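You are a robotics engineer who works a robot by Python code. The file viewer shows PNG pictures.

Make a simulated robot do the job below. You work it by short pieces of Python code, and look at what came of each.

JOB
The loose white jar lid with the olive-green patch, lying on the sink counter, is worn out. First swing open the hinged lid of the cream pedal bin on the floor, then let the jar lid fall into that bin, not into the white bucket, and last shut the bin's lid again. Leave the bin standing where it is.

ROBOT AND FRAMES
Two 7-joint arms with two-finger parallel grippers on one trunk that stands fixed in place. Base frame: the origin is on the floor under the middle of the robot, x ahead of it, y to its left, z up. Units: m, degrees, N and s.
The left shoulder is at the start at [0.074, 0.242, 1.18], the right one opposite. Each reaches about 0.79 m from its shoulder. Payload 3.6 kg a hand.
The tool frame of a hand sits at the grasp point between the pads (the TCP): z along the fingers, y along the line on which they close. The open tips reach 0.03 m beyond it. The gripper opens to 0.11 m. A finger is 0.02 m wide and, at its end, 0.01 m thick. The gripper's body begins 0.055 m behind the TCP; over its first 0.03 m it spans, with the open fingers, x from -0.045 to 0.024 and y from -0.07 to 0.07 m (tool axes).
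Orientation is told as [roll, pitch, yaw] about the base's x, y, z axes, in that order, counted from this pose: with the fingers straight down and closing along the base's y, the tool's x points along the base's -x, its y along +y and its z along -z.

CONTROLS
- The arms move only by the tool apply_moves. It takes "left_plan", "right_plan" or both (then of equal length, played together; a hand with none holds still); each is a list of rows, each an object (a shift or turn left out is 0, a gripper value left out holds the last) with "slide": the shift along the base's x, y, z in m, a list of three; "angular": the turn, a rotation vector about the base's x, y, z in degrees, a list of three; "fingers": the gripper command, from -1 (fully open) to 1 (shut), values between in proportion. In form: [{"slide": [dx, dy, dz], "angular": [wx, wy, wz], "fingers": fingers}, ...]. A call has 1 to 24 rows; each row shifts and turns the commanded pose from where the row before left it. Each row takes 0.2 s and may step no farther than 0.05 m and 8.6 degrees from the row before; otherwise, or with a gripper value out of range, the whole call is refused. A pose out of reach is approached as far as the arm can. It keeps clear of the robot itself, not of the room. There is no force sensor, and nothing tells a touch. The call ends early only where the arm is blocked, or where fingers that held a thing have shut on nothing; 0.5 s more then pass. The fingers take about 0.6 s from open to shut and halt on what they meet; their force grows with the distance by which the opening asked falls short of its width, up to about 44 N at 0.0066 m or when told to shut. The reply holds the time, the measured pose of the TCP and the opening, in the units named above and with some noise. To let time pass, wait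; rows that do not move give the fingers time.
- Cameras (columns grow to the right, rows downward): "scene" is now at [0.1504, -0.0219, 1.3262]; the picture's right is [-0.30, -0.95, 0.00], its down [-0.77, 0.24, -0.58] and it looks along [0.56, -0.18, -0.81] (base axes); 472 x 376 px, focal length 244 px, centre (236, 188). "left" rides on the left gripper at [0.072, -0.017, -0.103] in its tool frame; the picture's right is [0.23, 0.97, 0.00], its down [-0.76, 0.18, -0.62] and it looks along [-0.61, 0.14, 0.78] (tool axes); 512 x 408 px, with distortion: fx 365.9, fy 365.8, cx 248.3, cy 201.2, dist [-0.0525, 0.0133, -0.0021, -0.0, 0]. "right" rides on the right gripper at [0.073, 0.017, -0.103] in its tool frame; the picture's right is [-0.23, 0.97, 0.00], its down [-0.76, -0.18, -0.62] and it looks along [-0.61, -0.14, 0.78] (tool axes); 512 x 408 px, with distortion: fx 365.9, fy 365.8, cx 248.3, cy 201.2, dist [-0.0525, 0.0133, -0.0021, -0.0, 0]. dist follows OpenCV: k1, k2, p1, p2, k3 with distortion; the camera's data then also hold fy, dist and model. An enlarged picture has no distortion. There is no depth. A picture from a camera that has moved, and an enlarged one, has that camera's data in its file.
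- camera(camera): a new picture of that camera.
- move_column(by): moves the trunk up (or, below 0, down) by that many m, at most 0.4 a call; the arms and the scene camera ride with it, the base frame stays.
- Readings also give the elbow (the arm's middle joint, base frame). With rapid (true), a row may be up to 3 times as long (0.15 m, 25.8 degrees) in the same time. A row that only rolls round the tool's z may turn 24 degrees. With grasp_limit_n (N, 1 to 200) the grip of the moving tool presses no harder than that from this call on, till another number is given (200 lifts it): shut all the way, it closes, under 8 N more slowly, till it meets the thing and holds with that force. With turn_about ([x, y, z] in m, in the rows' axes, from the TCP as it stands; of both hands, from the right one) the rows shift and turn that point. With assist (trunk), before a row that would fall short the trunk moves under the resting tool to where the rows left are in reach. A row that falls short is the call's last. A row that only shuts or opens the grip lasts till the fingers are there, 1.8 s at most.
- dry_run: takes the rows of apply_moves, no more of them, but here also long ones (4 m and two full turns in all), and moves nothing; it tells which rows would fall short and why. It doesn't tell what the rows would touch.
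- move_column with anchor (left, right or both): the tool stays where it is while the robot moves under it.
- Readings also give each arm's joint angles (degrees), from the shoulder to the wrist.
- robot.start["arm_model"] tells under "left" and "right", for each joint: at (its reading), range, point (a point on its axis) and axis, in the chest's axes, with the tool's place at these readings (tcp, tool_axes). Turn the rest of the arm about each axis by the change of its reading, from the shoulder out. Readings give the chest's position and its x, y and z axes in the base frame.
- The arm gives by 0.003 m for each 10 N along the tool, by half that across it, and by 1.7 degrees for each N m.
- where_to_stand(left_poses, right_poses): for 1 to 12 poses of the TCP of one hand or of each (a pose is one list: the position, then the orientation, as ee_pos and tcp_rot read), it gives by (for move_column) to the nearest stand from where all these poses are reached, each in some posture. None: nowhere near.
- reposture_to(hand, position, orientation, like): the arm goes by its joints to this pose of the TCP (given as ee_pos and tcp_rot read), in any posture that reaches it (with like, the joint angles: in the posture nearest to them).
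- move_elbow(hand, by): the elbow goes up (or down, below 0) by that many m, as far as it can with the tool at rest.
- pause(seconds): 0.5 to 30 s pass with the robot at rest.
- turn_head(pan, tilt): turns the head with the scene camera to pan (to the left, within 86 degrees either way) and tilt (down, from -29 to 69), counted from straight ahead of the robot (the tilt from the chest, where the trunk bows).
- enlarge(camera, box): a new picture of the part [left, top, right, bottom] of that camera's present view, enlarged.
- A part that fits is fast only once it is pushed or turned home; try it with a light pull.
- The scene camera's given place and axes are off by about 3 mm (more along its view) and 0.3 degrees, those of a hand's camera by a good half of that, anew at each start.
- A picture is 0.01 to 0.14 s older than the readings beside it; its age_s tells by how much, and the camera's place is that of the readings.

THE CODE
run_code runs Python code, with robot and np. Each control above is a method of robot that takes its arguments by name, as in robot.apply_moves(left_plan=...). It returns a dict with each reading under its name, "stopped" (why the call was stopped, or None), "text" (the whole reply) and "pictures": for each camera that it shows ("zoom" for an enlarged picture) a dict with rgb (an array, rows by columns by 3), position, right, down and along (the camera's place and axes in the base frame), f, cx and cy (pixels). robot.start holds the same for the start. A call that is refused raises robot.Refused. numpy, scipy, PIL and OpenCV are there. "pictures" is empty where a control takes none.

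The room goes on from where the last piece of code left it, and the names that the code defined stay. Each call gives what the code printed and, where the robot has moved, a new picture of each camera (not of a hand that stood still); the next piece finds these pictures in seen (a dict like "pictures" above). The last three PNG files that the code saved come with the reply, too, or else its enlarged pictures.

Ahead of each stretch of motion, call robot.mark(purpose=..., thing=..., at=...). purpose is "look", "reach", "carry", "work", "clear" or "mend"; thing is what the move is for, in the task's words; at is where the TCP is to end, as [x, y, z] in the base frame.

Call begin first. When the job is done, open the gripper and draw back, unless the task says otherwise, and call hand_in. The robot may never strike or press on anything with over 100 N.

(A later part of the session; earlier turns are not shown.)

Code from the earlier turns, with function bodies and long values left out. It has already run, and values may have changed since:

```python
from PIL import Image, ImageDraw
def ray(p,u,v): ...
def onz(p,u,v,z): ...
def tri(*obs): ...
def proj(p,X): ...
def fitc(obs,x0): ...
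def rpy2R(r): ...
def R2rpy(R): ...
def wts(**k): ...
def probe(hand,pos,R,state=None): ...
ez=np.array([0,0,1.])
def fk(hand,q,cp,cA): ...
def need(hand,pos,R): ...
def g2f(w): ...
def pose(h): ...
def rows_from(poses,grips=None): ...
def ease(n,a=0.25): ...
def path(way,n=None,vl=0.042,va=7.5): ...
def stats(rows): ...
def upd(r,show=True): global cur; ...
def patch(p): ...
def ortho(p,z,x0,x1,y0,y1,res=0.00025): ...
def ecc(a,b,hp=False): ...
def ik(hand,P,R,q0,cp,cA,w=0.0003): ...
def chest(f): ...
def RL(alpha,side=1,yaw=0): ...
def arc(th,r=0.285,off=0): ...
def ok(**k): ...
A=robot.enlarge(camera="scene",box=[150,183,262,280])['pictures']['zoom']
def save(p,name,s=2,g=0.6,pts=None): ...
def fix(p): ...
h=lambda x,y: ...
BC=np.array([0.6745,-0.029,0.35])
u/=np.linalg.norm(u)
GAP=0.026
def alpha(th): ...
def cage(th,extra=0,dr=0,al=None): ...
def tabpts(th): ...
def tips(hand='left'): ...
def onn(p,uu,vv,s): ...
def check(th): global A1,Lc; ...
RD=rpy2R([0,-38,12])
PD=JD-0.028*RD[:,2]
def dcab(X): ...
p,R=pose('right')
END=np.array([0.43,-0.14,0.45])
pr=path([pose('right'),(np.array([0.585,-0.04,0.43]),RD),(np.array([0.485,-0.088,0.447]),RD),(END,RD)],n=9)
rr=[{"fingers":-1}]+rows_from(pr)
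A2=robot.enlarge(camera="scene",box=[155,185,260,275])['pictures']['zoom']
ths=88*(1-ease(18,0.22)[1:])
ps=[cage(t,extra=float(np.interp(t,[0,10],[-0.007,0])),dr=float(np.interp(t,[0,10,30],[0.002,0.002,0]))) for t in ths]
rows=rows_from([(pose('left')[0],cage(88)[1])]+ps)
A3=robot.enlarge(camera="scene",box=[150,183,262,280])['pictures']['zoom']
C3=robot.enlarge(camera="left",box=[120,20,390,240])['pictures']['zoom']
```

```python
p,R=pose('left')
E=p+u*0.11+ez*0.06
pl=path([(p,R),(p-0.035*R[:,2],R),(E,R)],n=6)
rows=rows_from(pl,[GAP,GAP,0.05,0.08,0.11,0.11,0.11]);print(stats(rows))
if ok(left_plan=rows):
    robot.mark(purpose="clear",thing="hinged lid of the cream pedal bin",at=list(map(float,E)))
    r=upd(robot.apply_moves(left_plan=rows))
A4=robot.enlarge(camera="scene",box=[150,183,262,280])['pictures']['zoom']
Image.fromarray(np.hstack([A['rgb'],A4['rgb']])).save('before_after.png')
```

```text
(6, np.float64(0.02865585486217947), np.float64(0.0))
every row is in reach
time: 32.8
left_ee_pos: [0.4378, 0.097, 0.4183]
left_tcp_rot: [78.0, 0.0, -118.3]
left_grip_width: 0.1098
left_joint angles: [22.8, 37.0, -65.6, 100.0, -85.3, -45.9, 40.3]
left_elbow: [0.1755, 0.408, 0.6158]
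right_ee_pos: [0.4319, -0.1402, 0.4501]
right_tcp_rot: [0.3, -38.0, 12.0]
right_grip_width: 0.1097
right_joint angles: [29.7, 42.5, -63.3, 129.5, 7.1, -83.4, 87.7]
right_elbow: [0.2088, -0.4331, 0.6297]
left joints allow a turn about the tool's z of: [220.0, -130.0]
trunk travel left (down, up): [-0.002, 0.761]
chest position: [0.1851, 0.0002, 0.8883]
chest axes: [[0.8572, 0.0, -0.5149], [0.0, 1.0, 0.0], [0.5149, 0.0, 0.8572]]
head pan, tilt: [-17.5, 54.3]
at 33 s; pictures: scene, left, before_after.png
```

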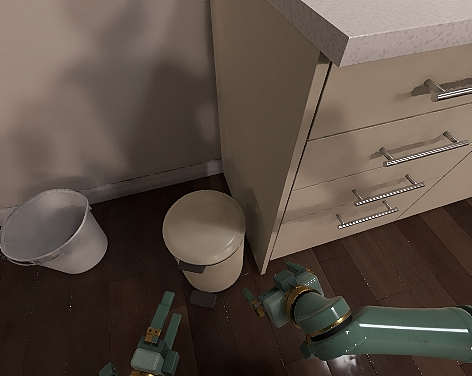

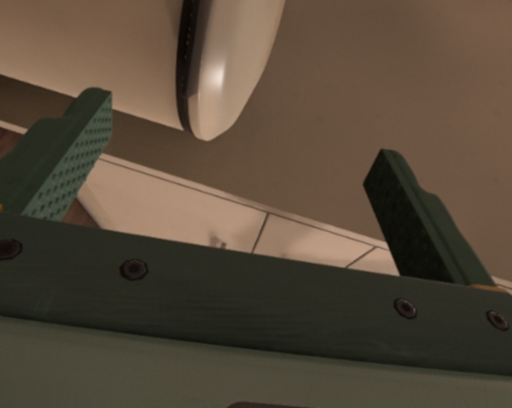

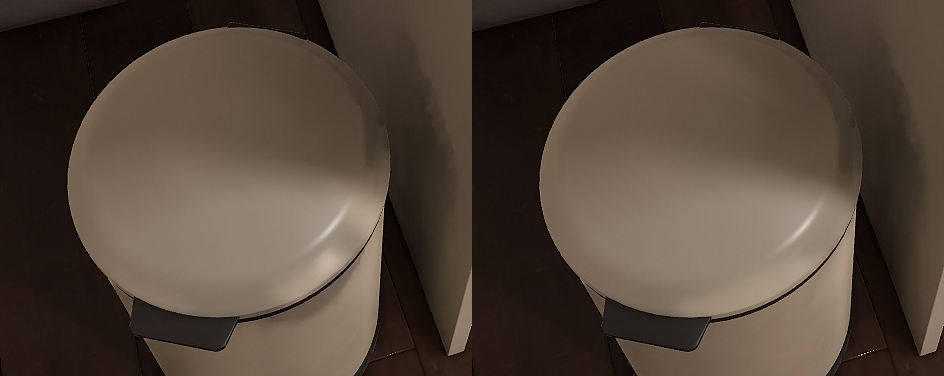

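Request:
hand_in()

```text
Handed in.
```

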